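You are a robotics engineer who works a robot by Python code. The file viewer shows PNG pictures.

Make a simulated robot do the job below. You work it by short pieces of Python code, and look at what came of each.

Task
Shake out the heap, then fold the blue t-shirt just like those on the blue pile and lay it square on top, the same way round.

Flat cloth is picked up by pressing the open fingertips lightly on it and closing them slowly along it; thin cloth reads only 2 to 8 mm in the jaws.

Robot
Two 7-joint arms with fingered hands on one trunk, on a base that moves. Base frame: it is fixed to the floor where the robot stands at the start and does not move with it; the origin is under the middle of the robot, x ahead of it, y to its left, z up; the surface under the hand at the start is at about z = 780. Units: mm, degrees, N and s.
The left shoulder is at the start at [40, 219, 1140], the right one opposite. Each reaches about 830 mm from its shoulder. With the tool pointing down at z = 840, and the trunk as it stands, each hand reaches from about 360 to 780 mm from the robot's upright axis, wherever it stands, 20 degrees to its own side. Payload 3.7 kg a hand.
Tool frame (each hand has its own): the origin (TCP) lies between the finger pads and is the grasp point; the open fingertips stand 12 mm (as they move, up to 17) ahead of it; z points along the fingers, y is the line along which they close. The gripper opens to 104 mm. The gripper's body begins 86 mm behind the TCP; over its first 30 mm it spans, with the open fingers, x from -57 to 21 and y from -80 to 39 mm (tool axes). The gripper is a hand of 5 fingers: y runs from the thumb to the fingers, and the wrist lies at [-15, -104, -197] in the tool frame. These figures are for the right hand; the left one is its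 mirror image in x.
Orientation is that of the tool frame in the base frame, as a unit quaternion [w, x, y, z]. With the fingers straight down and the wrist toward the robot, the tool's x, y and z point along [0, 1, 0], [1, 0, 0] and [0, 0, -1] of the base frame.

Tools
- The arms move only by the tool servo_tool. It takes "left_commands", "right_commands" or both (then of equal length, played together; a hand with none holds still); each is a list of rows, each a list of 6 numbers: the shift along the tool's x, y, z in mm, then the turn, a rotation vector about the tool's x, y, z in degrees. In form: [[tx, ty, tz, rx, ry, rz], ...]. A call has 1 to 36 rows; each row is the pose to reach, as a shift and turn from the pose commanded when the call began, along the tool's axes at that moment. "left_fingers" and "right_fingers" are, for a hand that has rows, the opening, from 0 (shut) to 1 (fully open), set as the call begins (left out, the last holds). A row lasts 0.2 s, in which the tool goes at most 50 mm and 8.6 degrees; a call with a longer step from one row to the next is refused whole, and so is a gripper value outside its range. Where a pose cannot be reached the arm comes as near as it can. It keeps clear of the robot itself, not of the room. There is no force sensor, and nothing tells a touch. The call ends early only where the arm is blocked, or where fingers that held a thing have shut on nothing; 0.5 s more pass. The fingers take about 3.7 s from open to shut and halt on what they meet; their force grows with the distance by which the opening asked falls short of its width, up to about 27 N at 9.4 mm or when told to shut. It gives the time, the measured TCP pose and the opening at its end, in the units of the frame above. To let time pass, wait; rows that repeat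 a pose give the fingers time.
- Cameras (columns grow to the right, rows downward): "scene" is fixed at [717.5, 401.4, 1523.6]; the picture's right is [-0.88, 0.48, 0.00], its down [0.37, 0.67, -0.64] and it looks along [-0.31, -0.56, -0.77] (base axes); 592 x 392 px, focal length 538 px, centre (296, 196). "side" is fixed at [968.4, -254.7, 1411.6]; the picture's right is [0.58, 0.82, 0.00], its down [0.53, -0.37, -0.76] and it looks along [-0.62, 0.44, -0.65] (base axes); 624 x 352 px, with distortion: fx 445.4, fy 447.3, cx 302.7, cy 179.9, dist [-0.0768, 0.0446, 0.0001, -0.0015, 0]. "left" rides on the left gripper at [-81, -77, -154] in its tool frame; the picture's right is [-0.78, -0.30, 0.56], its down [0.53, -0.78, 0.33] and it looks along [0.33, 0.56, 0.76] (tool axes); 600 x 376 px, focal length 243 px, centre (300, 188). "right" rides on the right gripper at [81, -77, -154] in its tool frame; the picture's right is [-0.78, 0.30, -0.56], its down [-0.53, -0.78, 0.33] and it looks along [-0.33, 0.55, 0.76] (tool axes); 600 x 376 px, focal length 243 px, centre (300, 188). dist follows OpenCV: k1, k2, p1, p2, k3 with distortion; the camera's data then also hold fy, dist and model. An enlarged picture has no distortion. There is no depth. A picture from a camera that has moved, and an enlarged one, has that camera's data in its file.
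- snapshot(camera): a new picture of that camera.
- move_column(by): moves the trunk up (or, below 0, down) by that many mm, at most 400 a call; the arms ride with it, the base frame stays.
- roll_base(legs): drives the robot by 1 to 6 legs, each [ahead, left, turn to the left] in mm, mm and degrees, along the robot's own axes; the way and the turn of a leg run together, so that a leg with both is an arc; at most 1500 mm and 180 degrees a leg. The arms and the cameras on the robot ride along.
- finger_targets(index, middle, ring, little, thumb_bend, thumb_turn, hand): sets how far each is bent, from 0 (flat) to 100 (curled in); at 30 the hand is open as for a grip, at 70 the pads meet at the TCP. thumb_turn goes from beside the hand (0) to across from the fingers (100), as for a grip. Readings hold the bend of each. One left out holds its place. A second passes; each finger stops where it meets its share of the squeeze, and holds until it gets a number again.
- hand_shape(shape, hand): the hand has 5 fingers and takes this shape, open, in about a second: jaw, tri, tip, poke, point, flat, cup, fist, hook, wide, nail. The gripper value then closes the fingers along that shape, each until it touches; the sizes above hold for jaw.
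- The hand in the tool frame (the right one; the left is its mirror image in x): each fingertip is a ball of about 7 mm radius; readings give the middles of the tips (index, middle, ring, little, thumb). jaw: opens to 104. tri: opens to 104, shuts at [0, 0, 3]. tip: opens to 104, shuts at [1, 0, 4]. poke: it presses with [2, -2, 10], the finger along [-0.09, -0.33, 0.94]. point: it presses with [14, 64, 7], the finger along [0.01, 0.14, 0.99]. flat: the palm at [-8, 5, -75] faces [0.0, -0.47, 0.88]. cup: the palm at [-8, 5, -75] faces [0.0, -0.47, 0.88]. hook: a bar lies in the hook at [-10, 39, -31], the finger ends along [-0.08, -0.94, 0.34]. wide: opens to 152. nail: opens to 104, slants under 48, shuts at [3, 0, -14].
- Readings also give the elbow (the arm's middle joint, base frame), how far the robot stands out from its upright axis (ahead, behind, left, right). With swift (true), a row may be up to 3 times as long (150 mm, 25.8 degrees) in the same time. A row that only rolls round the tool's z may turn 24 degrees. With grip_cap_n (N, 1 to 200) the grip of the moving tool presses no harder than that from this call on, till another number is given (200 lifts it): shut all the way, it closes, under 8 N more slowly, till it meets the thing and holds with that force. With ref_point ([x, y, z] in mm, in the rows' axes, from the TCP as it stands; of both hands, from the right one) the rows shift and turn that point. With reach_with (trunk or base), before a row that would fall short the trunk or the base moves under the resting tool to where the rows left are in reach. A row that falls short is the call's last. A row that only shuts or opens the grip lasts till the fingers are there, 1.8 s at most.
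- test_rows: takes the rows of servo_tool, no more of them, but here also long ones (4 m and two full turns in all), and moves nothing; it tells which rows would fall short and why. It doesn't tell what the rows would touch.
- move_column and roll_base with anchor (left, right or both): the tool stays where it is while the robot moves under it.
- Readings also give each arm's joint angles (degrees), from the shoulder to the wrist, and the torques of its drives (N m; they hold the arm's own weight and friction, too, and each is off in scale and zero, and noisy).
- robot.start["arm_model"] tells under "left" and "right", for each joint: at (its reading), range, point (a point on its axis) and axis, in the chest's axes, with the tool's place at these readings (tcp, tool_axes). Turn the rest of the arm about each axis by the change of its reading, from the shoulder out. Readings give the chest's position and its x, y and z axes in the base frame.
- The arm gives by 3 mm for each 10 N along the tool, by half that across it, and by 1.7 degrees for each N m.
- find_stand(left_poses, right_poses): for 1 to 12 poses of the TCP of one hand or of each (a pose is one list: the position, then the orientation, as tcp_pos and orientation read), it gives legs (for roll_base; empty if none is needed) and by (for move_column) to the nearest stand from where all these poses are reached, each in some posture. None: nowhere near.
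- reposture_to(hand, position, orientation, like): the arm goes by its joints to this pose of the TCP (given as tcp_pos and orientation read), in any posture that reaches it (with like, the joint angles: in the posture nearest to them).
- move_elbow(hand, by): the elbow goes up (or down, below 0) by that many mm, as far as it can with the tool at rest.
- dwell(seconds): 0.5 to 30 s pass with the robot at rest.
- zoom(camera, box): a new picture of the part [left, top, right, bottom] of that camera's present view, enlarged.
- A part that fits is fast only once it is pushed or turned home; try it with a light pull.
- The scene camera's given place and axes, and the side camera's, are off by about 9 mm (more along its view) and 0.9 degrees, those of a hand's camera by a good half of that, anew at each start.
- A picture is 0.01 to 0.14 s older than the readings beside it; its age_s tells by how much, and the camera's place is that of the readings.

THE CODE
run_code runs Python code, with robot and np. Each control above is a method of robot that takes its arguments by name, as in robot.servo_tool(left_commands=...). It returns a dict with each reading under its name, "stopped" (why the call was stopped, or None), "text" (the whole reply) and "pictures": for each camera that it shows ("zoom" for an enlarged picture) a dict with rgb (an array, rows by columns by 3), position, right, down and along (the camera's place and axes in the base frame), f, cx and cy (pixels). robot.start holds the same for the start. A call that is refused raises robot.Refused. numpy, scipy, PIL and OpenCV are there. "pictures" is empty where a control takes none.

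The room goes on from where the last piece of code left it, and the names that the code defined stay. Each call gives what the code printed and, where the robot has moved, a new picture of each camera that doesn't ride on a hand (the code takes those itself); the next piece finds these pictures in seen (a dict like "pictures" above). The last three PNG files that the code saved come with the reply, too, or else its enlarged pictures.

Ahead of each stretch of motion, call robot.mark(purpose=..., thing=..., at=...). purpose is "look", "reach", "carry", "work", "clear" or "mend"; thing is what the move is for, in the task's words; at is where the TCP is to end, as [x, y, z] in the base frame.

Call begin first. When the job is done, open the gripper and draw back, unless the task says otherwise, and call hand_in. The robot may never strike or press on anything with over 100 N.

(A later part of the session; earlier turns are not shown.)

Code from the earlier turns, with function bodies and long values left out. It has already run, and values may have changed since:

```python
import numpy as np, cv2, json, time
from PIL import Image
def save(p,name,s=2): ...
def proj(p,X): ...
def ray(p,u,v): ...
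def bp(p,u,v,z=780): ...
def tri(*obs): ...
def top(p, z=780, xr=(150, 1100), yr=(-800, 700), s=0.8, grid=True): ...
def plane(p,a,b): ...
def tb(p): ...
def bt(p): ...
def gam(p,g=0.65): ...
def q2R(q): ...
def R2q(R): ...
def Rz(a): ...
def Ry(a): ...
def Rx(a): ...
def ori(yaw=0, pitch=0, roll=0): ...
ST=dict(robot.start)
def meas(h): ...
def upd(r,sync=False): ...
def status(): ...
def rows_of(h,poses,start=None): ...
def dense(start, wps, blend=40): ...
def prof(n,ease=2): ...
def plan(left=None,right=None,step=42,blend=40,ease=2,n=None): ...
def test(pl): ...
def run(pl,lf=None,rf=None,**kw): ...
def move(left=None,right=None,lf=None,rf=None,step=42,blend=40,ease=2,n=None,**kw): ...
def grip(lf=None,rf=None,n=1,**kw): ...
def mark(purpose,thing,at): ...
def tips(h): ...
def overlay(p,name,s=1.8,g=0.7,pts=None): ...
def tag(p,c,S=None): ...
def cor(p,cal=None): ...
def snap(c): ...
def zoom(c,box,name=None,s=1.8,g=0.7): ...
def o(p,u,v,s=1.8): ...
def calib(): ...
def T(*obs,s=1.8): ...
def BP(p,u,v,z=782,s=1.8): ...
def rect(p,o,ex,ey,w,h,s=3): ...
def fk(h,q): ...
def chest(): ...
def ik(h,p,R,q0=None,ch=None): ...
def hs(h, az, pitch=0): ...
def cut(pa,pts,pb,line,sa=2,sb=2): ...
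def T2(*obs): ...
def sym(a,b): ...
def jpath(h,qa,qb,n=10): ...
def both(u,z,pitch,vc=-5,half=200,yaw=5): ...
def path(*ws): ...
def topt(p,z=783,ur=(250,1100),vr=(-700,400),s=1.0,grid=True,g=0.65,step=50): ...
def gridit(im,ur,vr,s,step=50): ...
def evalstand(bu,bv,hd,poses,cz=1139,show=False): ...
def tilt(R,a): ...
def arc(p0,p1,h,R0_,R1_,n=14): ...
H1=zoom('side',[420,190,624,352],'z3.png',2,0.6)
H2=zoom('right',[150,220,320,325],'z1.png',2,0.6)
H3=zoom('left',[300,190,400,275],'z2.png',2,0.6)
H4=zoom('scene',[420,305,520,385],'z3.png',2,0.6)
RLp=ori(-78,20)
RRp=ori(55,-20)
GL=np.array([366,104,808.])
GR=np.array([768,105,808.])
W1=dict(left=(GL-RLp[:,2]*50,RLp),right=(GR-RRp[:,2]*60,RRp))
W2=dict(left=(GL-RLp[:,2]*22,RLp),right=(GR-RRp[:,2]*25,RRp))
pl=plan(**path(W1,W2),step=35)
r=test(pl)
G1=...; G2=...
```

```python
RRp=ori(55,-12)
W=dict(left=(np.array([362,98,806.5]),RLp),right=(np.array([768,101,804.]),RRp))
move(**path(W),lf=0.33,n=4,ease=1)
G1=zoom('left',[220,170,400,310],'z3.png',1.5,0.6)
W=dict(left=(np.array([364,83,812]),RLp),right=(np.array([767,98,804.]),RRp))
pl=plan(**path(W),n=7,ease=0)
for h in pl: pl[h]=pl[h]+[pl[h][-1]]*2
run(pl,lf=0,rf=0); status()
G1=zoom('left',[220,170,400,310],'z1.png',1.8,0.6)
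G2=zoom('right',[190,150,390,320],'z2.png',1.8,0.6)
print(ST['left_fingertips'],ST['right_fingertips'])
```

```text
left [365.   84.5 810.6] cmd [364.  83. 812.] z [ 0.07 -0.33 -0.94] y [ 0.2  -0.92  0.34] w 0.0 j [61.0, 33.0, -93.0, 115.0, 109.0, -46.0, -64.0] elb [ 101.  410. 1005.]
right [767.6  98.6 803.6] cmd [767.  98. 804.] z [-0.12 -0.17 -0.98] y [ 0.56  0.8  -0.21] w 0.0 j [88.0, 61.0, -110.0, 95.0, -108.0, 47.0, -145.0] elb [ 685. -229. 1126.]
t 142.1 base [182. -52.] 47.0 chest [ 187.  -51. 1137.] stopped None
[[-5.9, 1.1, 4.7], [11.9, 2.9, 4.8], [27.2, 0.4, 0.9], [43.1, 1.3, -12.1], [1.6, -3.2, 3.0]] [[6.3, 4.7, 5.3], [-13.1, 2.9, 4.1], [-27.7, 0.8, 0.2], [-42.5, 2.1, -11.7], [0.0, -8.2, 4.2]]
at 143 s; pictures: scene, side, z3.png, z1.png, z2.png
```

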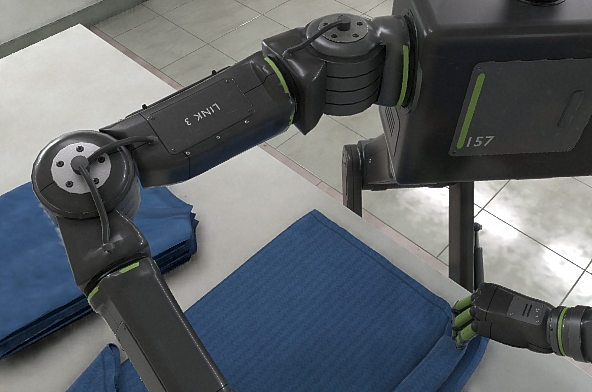

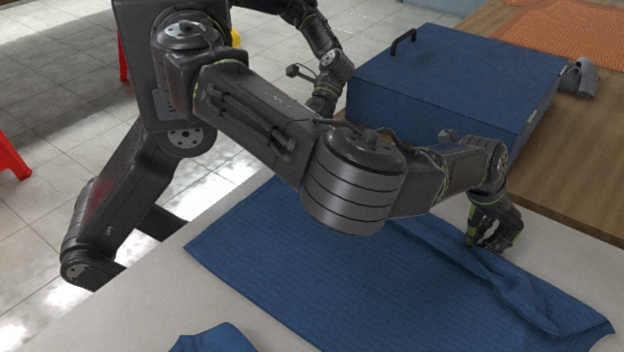

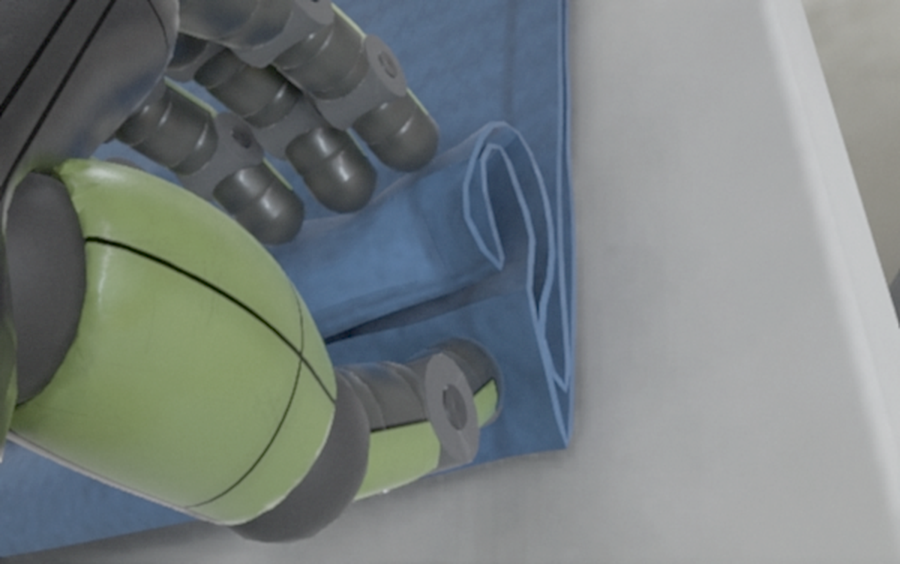

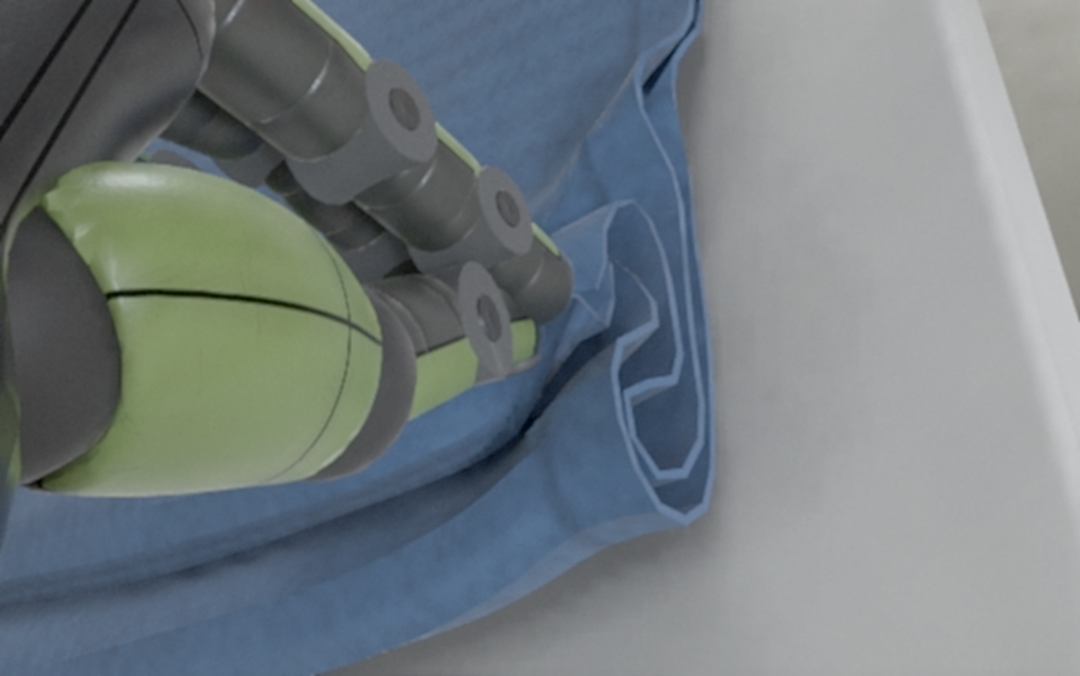

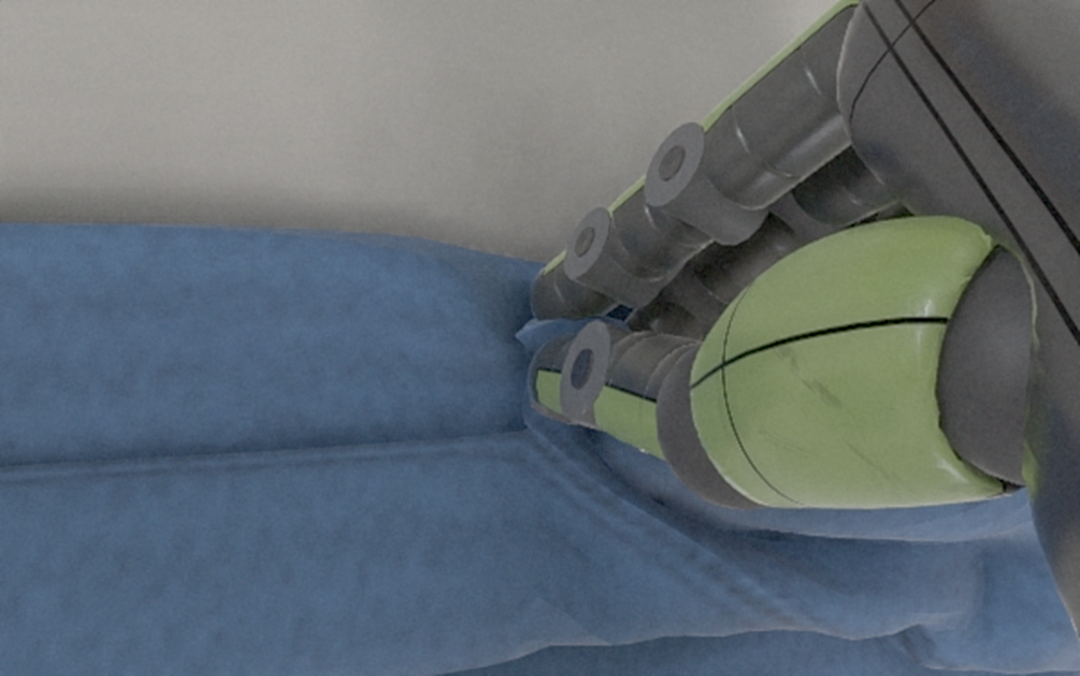

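```python
W=dict(left=(np.array([364,92,835]),ori(-78,12)),right=(np.array([765,98,835.]),ori(55,-8)))
move(**path(W),n=3,ease=1); status()
G1=zoom('left',[220,170,400,310],'z1.png',1.8,0.6)
G2=zoom('right',[190,150,390,320],'z2.png',1.8,0.6)
```

```text
left [364.9  93.4 833.8] cmd [364.  92. 835.] z [ 0.05 -0.2  -0.98] y [ 0.2  -0.96  0.21] w 0.0 j [70.0, 32.0, -96.0, 120.0, 103.0, -47.0, -51.0] elb [ 121.  421. 1043.]
right [765.   98.1 834.8] cmd [765.  98. 835.] z [-0.08 -0.11 -0.99] y [ 0.57  0.81 -0.14] w 0.0 j [91.0, 64.0, -108.0, 101.0, -112.0, 48.0, -141.0] elb [ 681. -249. 1135.]
t 145.8 base [182. -52.] 47.0 chest [ 187.  -52. 1139.] stopped None
at 146 s; pictures: scene, side, z1.png, z2.png
```

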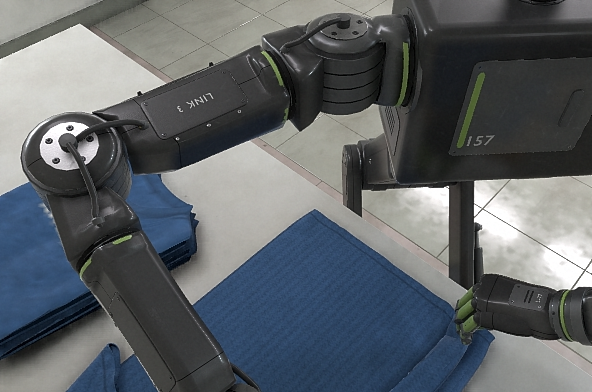

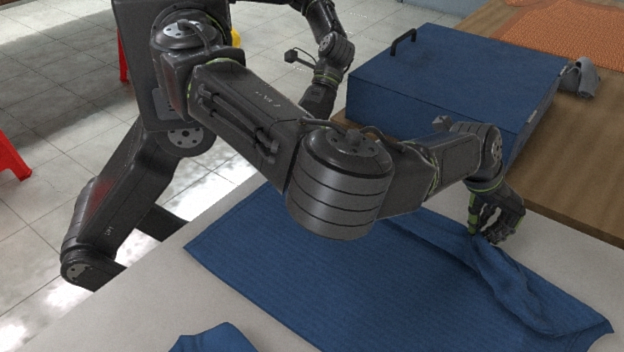

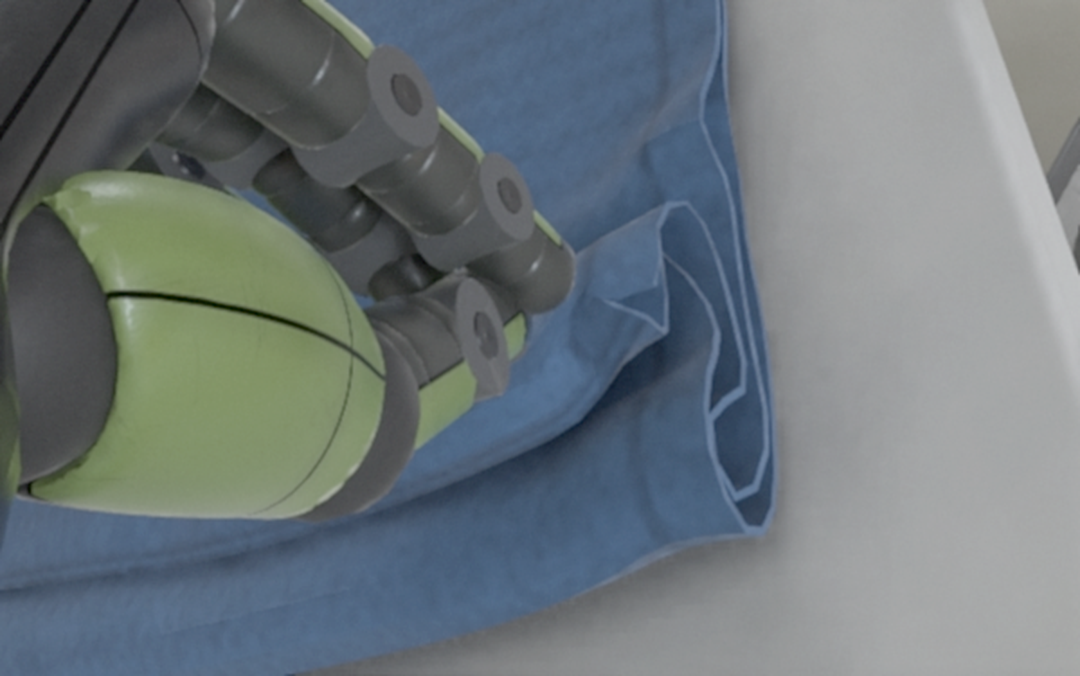

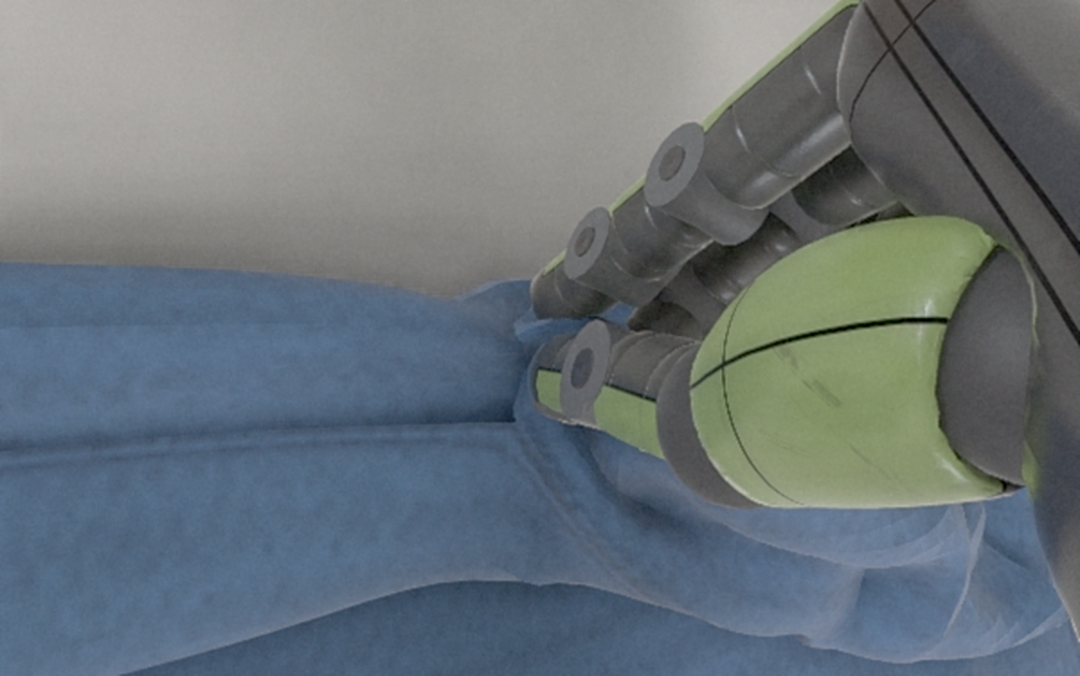

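```python
H1=zoom('side',[420,190,560,300],'z3.png',2,0.6)
G2=zoom('right',[240,200,330,270],'z2.png',1.8,0.6)
```

```text
at 147 s; pictures: z3.png, z2.png
```

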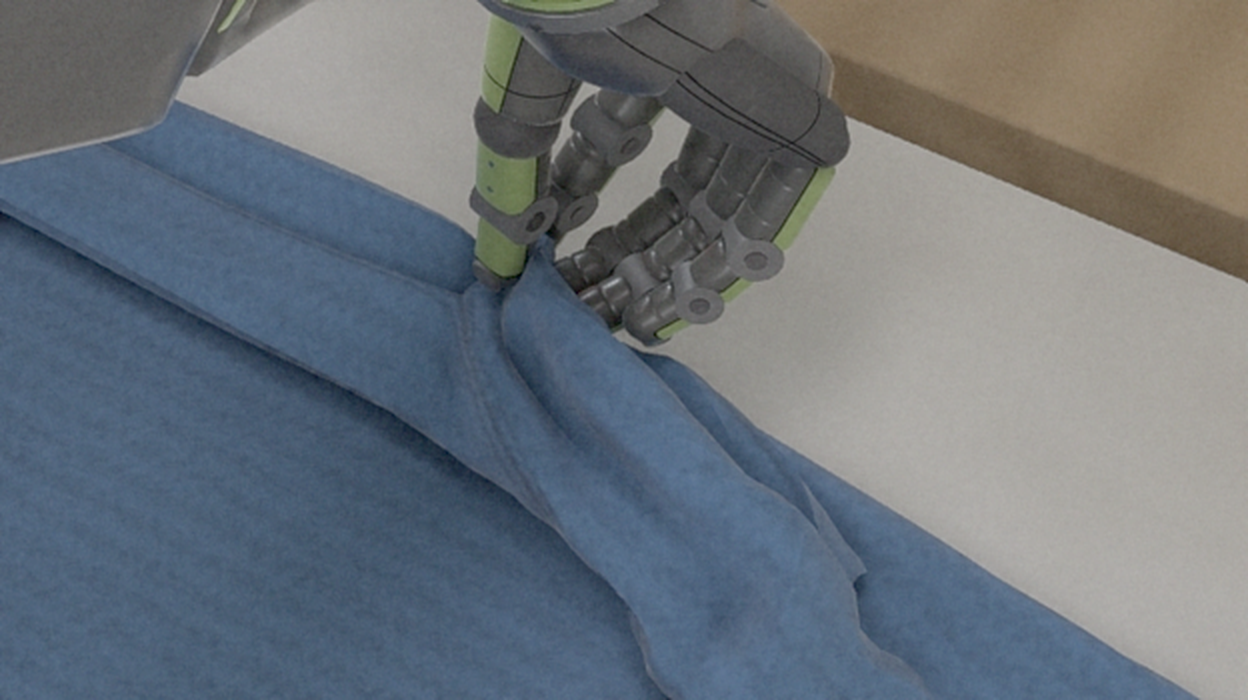

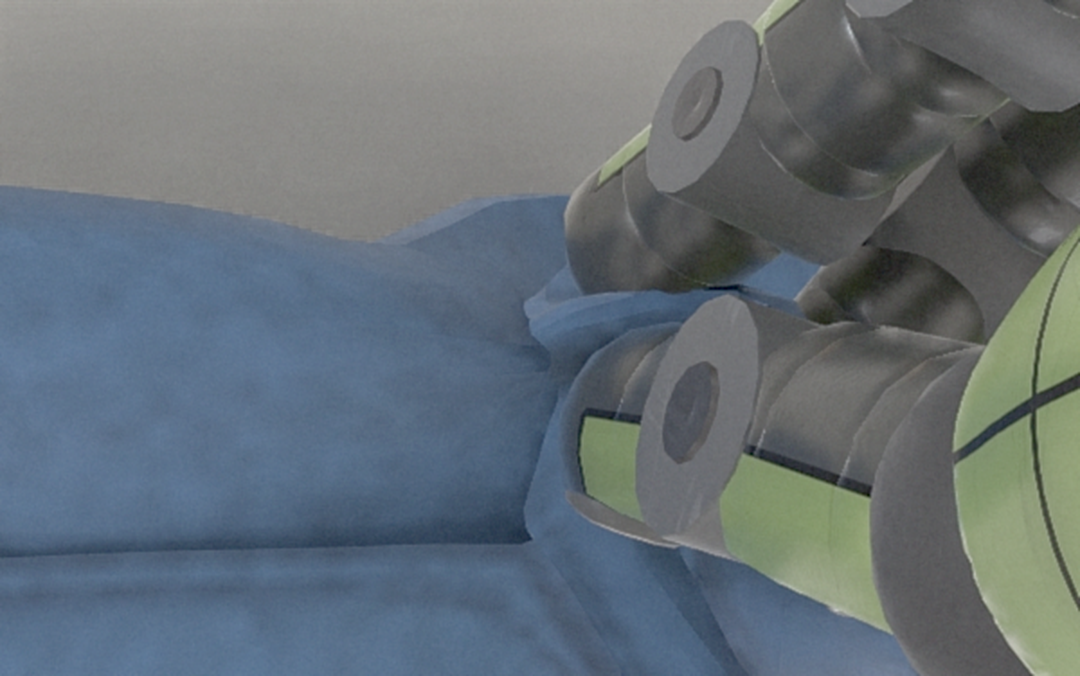

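```python
print(BP(H1,862,572,800,2).round())
move(right=[([768,118,818],ori(55,-5))],left=[([364,100,860],ori(-80,5))],lf=0.3,n=3,ease=1)
grip(rf=0.3)
move(right=[([768,118,860],ori(55,-5)),([850,110,900],ori(55,0))],step=30); status(); time.sleep(0.5)
H1=zoom('side',[420,200,624,352],'z3.png',2,0.6)
H2=zoom('right',[130,200,330,330],'z1.png',2,0.6)
H3=zoom('left',[280,180,420,290],'z2.png',2,0.6)
```

```text
[871.  71. 800.]
left [365.2 101.5 859.3] cmd [364. 100. 860.] z [ 0.01 -0.09 -1.  ] y [ 0.17 -0.98  0.09] w 31.0 j [77.0, 29.0, -96.0, 122.0, 102.0, -52.0, -44.0] elb [ 143.  424. 1073.]
right [850.1 109.1 900. ] cmd [850. 110. 900.] z [-0.  0. -1.] y [ 0.57  0.82 -0.  ] w 32.2 j [96.0, 64.0, -106.0, 88.0, -99.0, 44.0, -160.0] elb [ 681. -249. 1149.]
t 150.6 base [182. -52.] 47.0 chest [ 187.  -51. 1138.] stopped None
at 151 s; pictures: scene, side, z3.png, z1.png, z2.png
```

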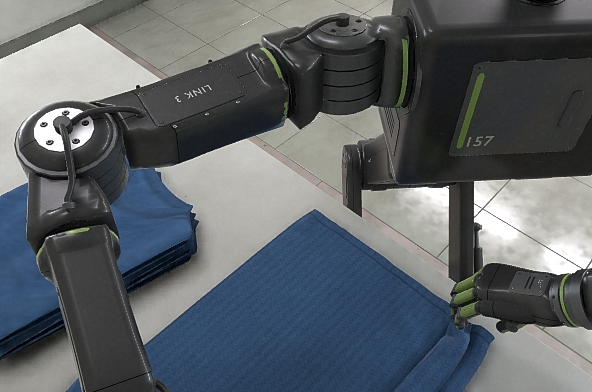

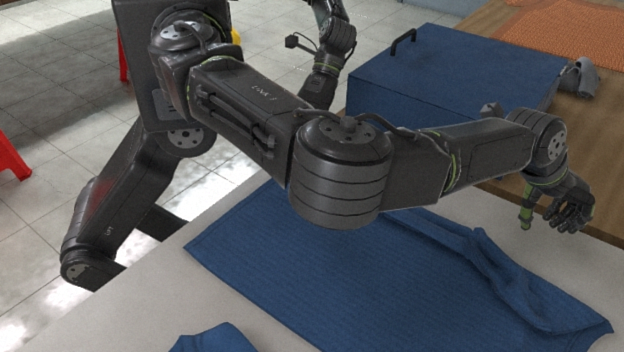

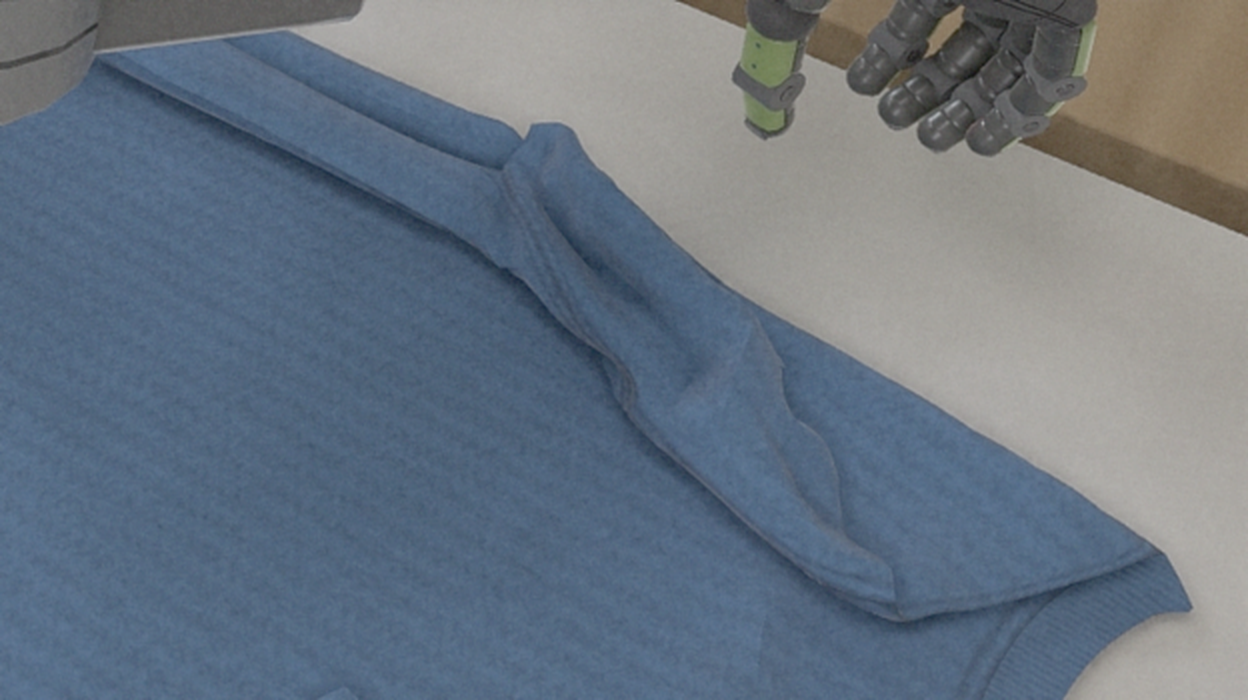

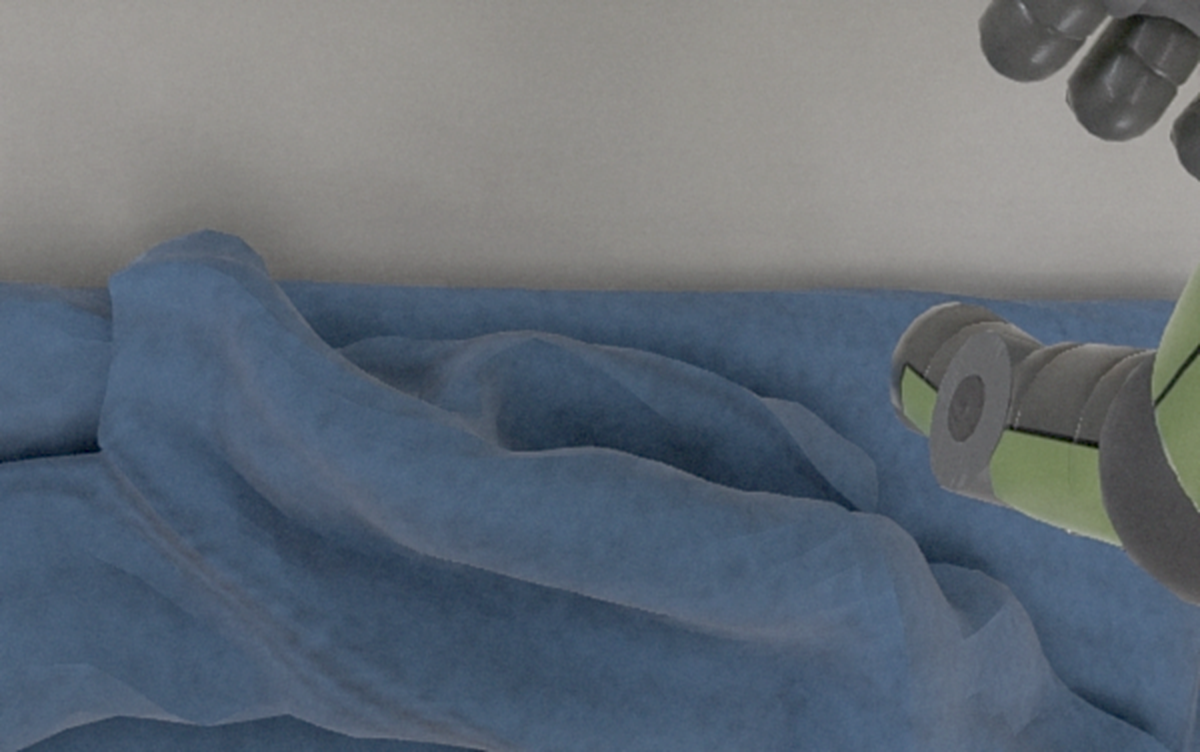

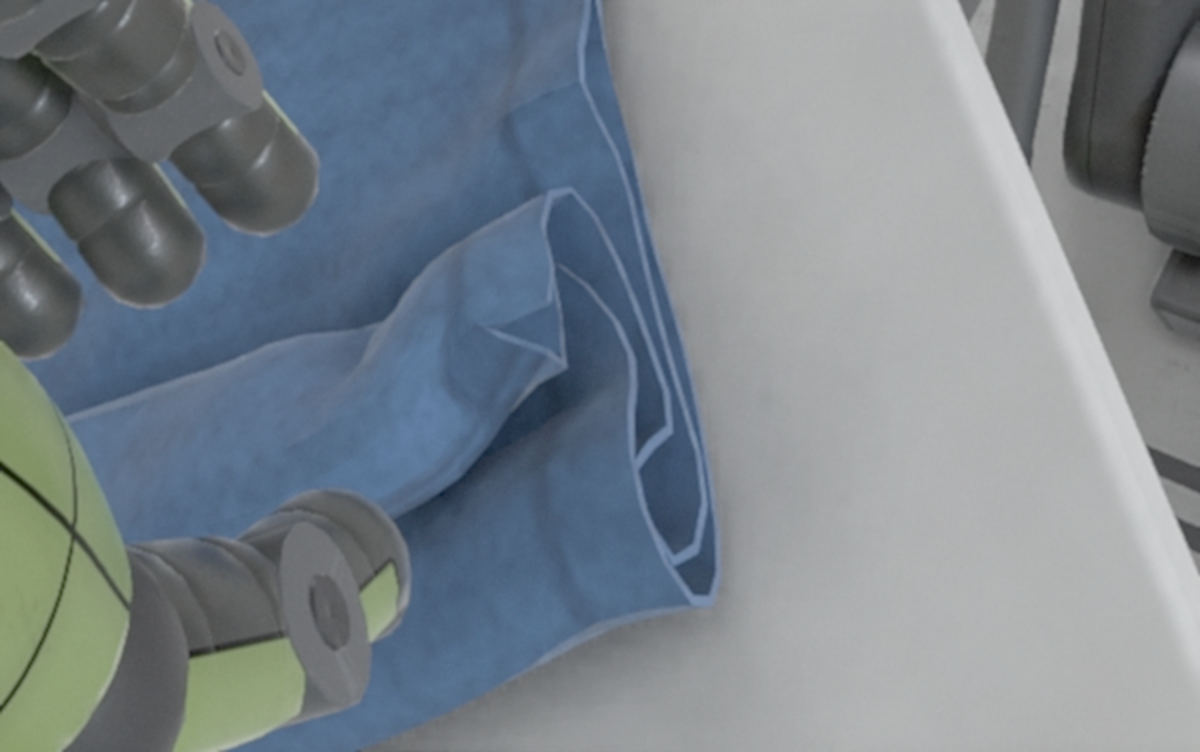

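```python
T((H2,210,232),(H1,560,124),s=2);T((H2,112,278),(H1,528,130),s=2);T((H2,100,448),(H1,500,170),s=2);T((H2,590,448),(H1,690,290),s=2);T((H2,870,515),(H1,755,320),s=2);T((H2,875,470),(H1,783,368),s=2)
T2((H3,565,365,2),(G1,667,330,1.8));T2((H3,555,192,2),(G1,672,204,1.8));T2((H3,462,475,2),(G1,580,422,1.8))
Pr=snap('right'); Image.fromarray(topt(Pr,ur=(680,1040),vr=(-100,200),s=2.5,z=800,step=25)).save('z1.png')
```

```text
[765.2 128.1 814.1] [[-10.9, 4.2], [3.8, 0.6]]
[754.2 124.6 806.3] [[-8.7, 3.0], [2.8, 0.6]]
[752.7 101.8 800.4] [[-8.4, 3.2], [2.6, 0.7]]
[829.5  88.5 795.6] [[10.3, -6.1], [-5.4, -0.1]]
[859.4  66.3 822.8] [[-6.7, 5.0], [4.0, -0.3]]
[874.4  71.4 801. ] [[-4.9, 3.6], [3.2, -0.3]]
[356.2  88.  796.1] [[0.8, -1.4], [-0.7, 1.2]]
[353.1  61.3 793.3] [[-0.3, 0.6], [0.3, -0.5]]
[377.4  97.5 792.6] [[-0.4, 1.3], [0.5, -1.1]]
at 151 s; pictures: z1.png
```

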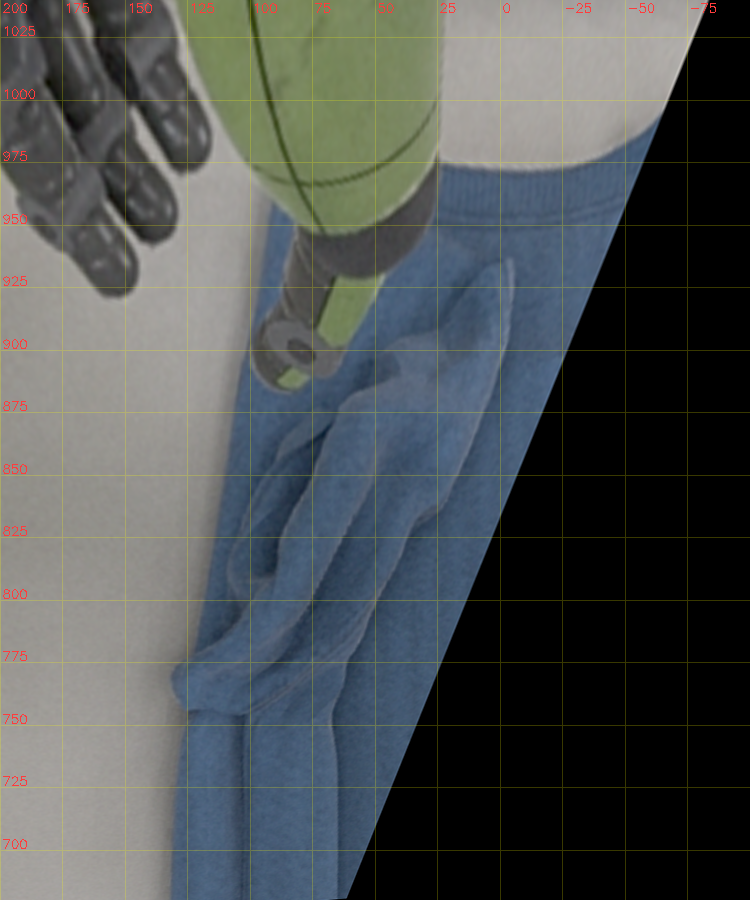

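```python
mark('mend','blue t-shirt',[846,68,812])
move(right=[([848,72,850],ori(55,0)),([846,68,811],ori(55,0))],rf=0.25,step=28)
G2=zoom('right',[190,150,390,320],'z3.png',1.6,0.6)
grip(rf=0); status(); print(ST['right_fingertips'])
G2=zoom('right',[190,150,390,320],'z2.png',1.6,0.6)
H1=zoom('side',[450,220,600,340],'z1.png',1.8,0.6)
```

```text
left [365.2 101.5 859.2] cmd [364. 100. 860.] z [ 0.01 -0.09 -1.  ] y [ 0.17 -0.98  0.09] w 31.0 j [77.0, 29.0, -96.0, 122.0, 102.0, -52.0, -44.0] elb [ 143.  424. 1072.]
right [846.1  67.7 810.9] cmd [846.  68. 811.] z [-0.  0. -1.] y [ 0.57  0.82 -0.  ] w 0.0 j [85.0, 68.0, -108.0, 88.0, -105.0, 32.0, -158.0] elb [ 675. -269. 1122.]
t 153.9 base [182. -52.] 47.0 chest [ 187.  -51. 1138.] stopped None
[[6.4, 3.5, 4.4], [-10.5, 3.4, 5.1], [-27.7, -0.1, 0.6], [-42.0, 2.2, -12.5], [0.7, -11.1, 4.6]]
at 154 s; pictures: scene, side, z3.png, z2.png, z1.png
```

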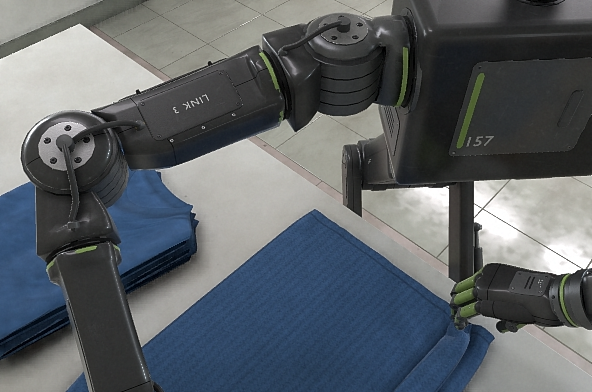

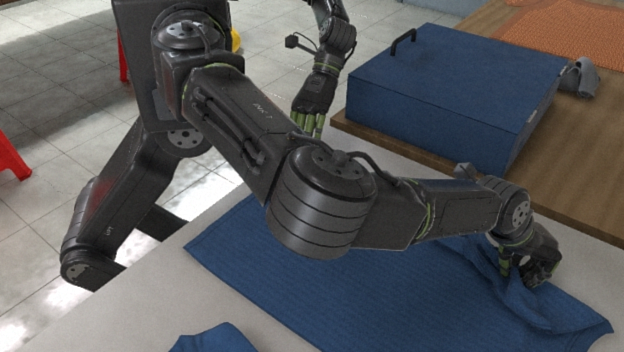

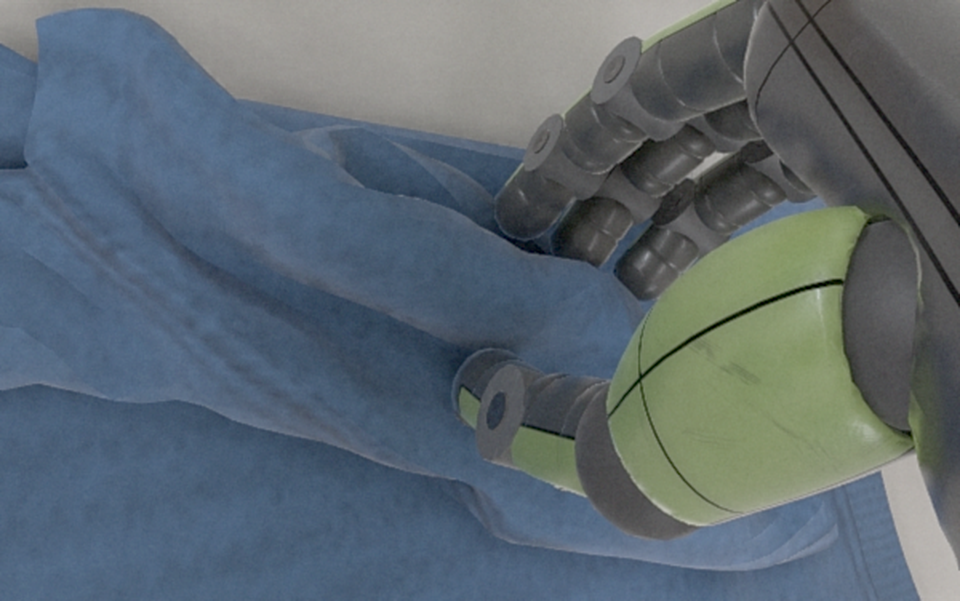

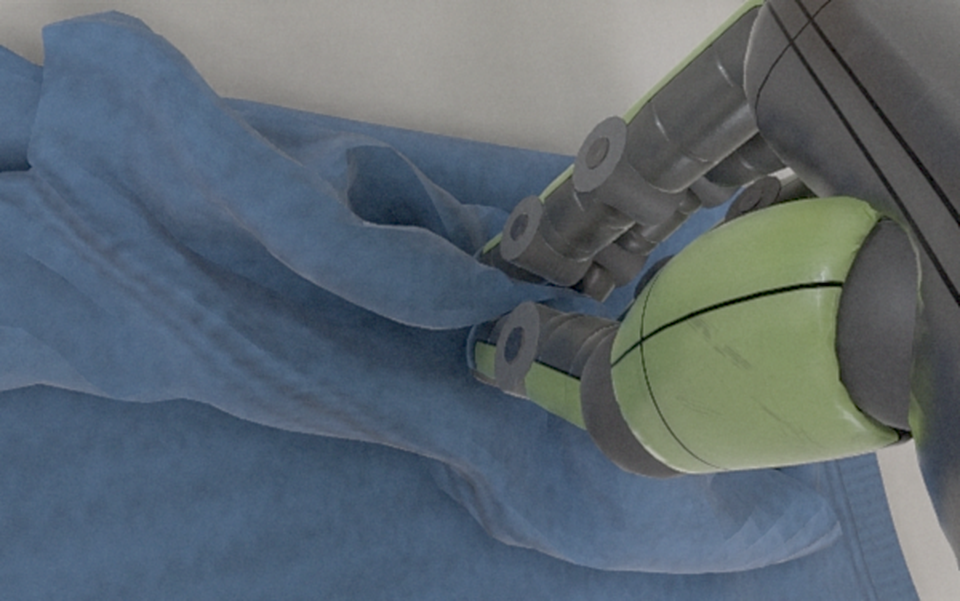

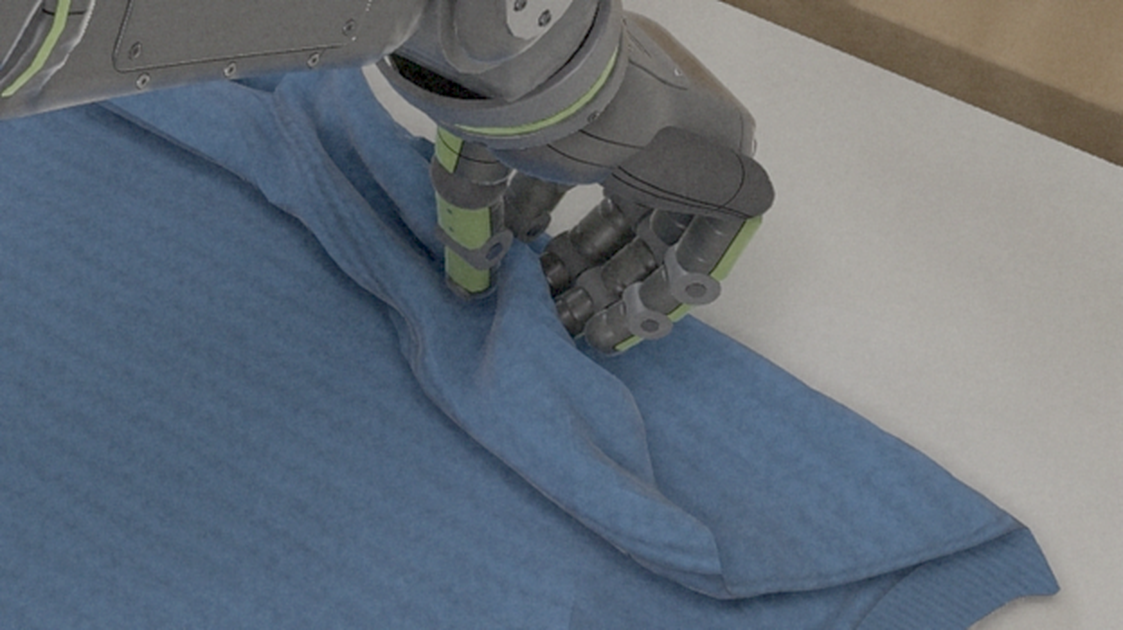

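```python
move(right=[([848,90,875],ori(55,3)),([852,150,900],ori(55,8))],step=22); status(); time.sleep(0.7)
Pr=snap('right'); save(gam(Pr,0.6),'z2.png',1.8)
H1=zoom('side',[380,160,624,352],'z1.png',1.8,0.6)
Pl=snap('left'); save(gam(Pl,0.6),'z3.png',1.8)
```

```text
left [365.2 101.5 859.3] cmd [364. 100. 860.] z [ 0.01 -0.09 -1.  ] y [ 0.17 -0.98  0.09] w 31.0 j [77.0, 29.0, -96.0, 122.0, 102.0, -52.0, -44.0] elb [ 143.  424. 1074.]
right [852.2 149.8 899.7] cmd [852. 150. 900.] z [ 0.08  0.12 -0.99] y [0.57 0.81 0.14] w 0.0 j [92.0, 62.0, -104.0, 88.0, -110.0, 36.0, -150.0] elb [ 684. -235. 1142.]
t 155.9 base [182. -52.] 47.0 chest [ 187.  -51. 1140.] stopped None
at 156 s; pictures: scene, side, z2.png, z1.png, z3.png
```

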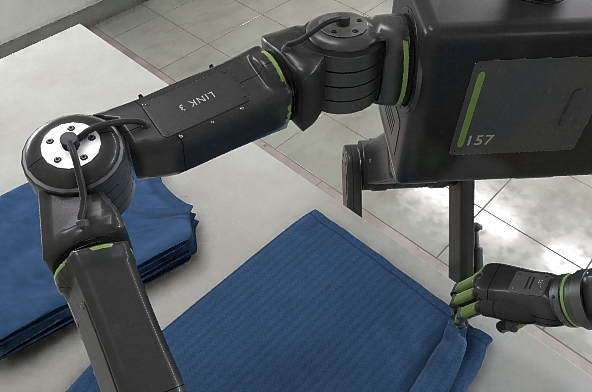

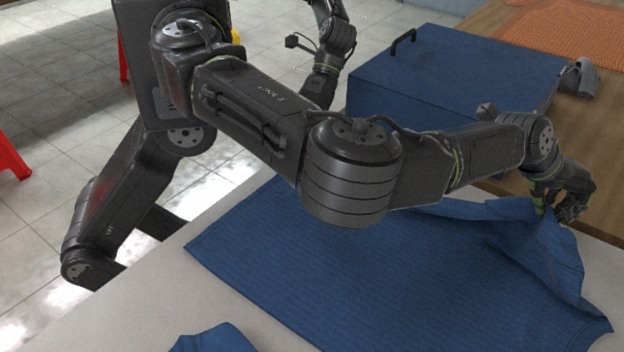

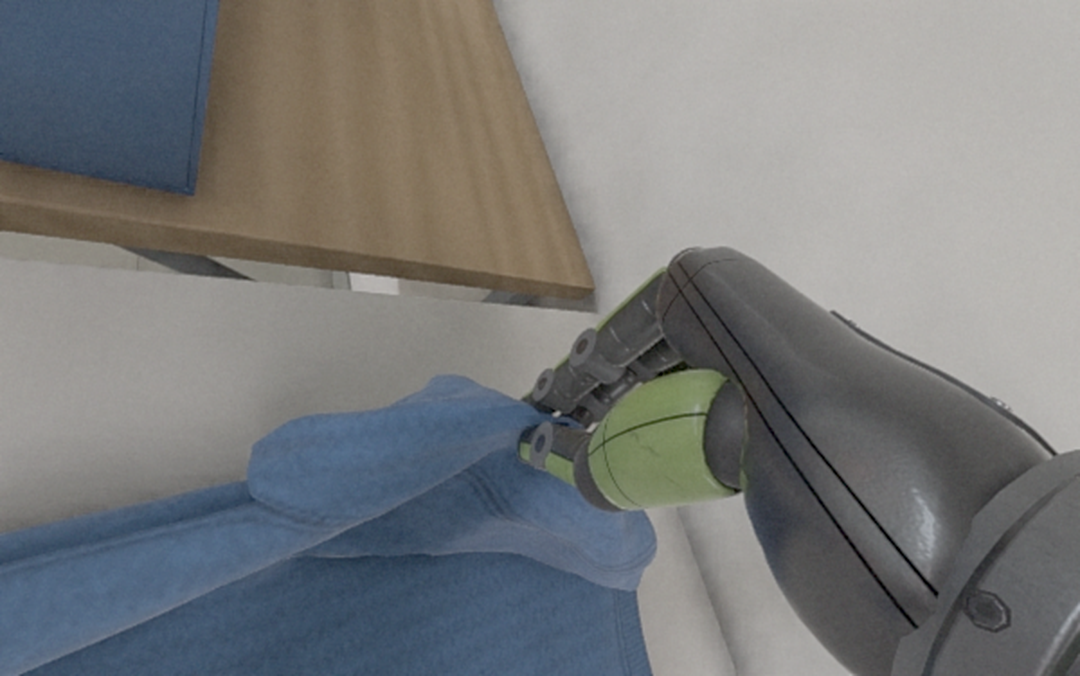

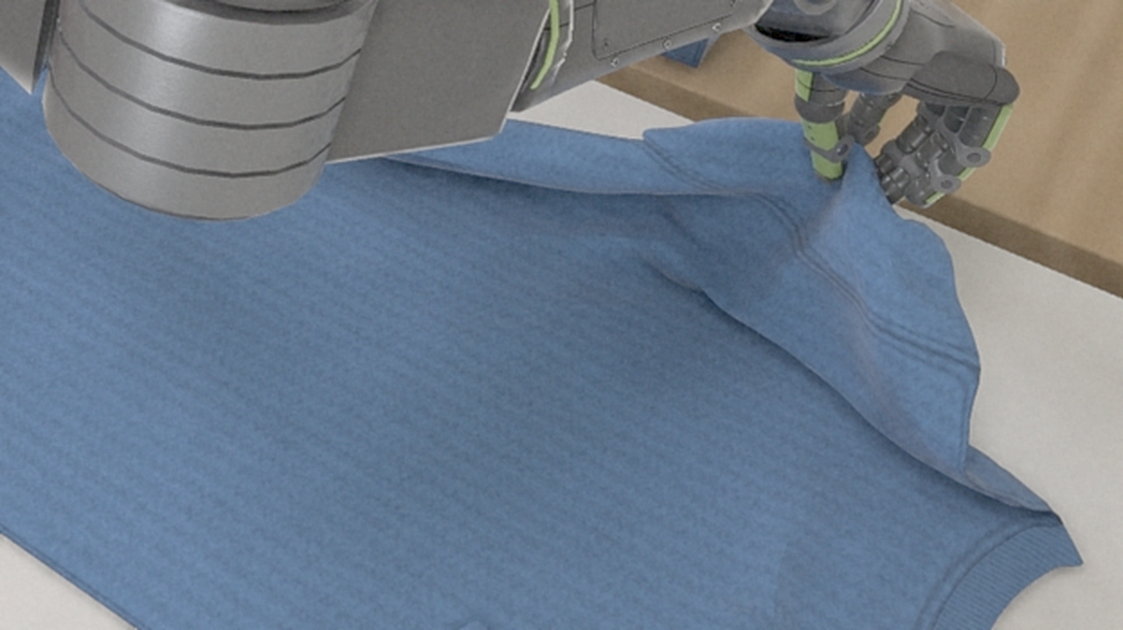

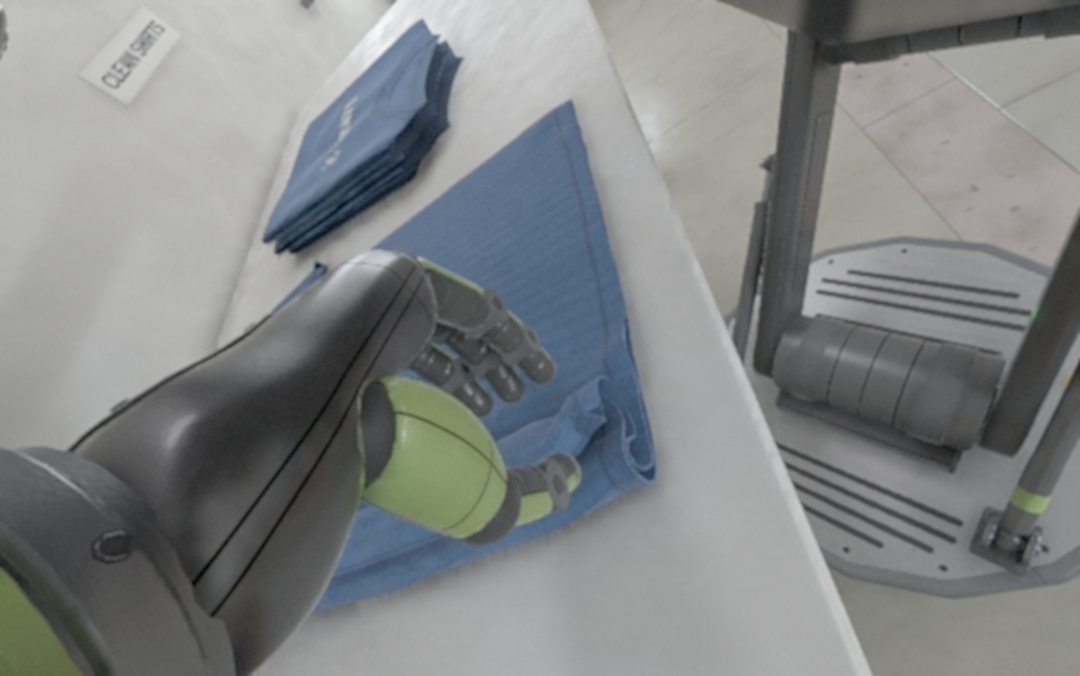

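```python
move(right=[([858,200,888],ori(55,10)),([860,232,862],ori(55,12))],step=20); status(); time.sleep(0.7)
Pr=snap('right'); save(gam(Pr,0.6),'z2.png',1.8)
H1=zoom('side',[380,160,624,352],'z1.png',1.8,0.6)
H3=zoom('scene',[380,280,540,392],'z3.png',1.8,0.6)
```

```text
left [365.2 101.5 859.3] cmd [364. 100. 860.] z [ 0.01 -0.09 -1.  ] y [ 0.17 -0.98  0.09] w 31.0 j [77.0, 29.0, -96.0, 122.0, 102.0, -52.0, -44.0] elb [ 144.  423. 1074.]
right [861.3 231.6 862.3] cmd [860. 232. 862.] z [ 0.12  0.17 -0.98] y [0.56 0.8  0.21] w 0.0 j [85.0, 48.0, -102.0, 74.0, -118.0, 29.0, -142.0] elb [ 688. -159. 1117.]
t 158.2 base [182. -52.] 47.0 chest [ 187.  -51. 1140.] stopped None
at 159 s; pictures: scene, side, z2.png, z1.png, z3.png
```

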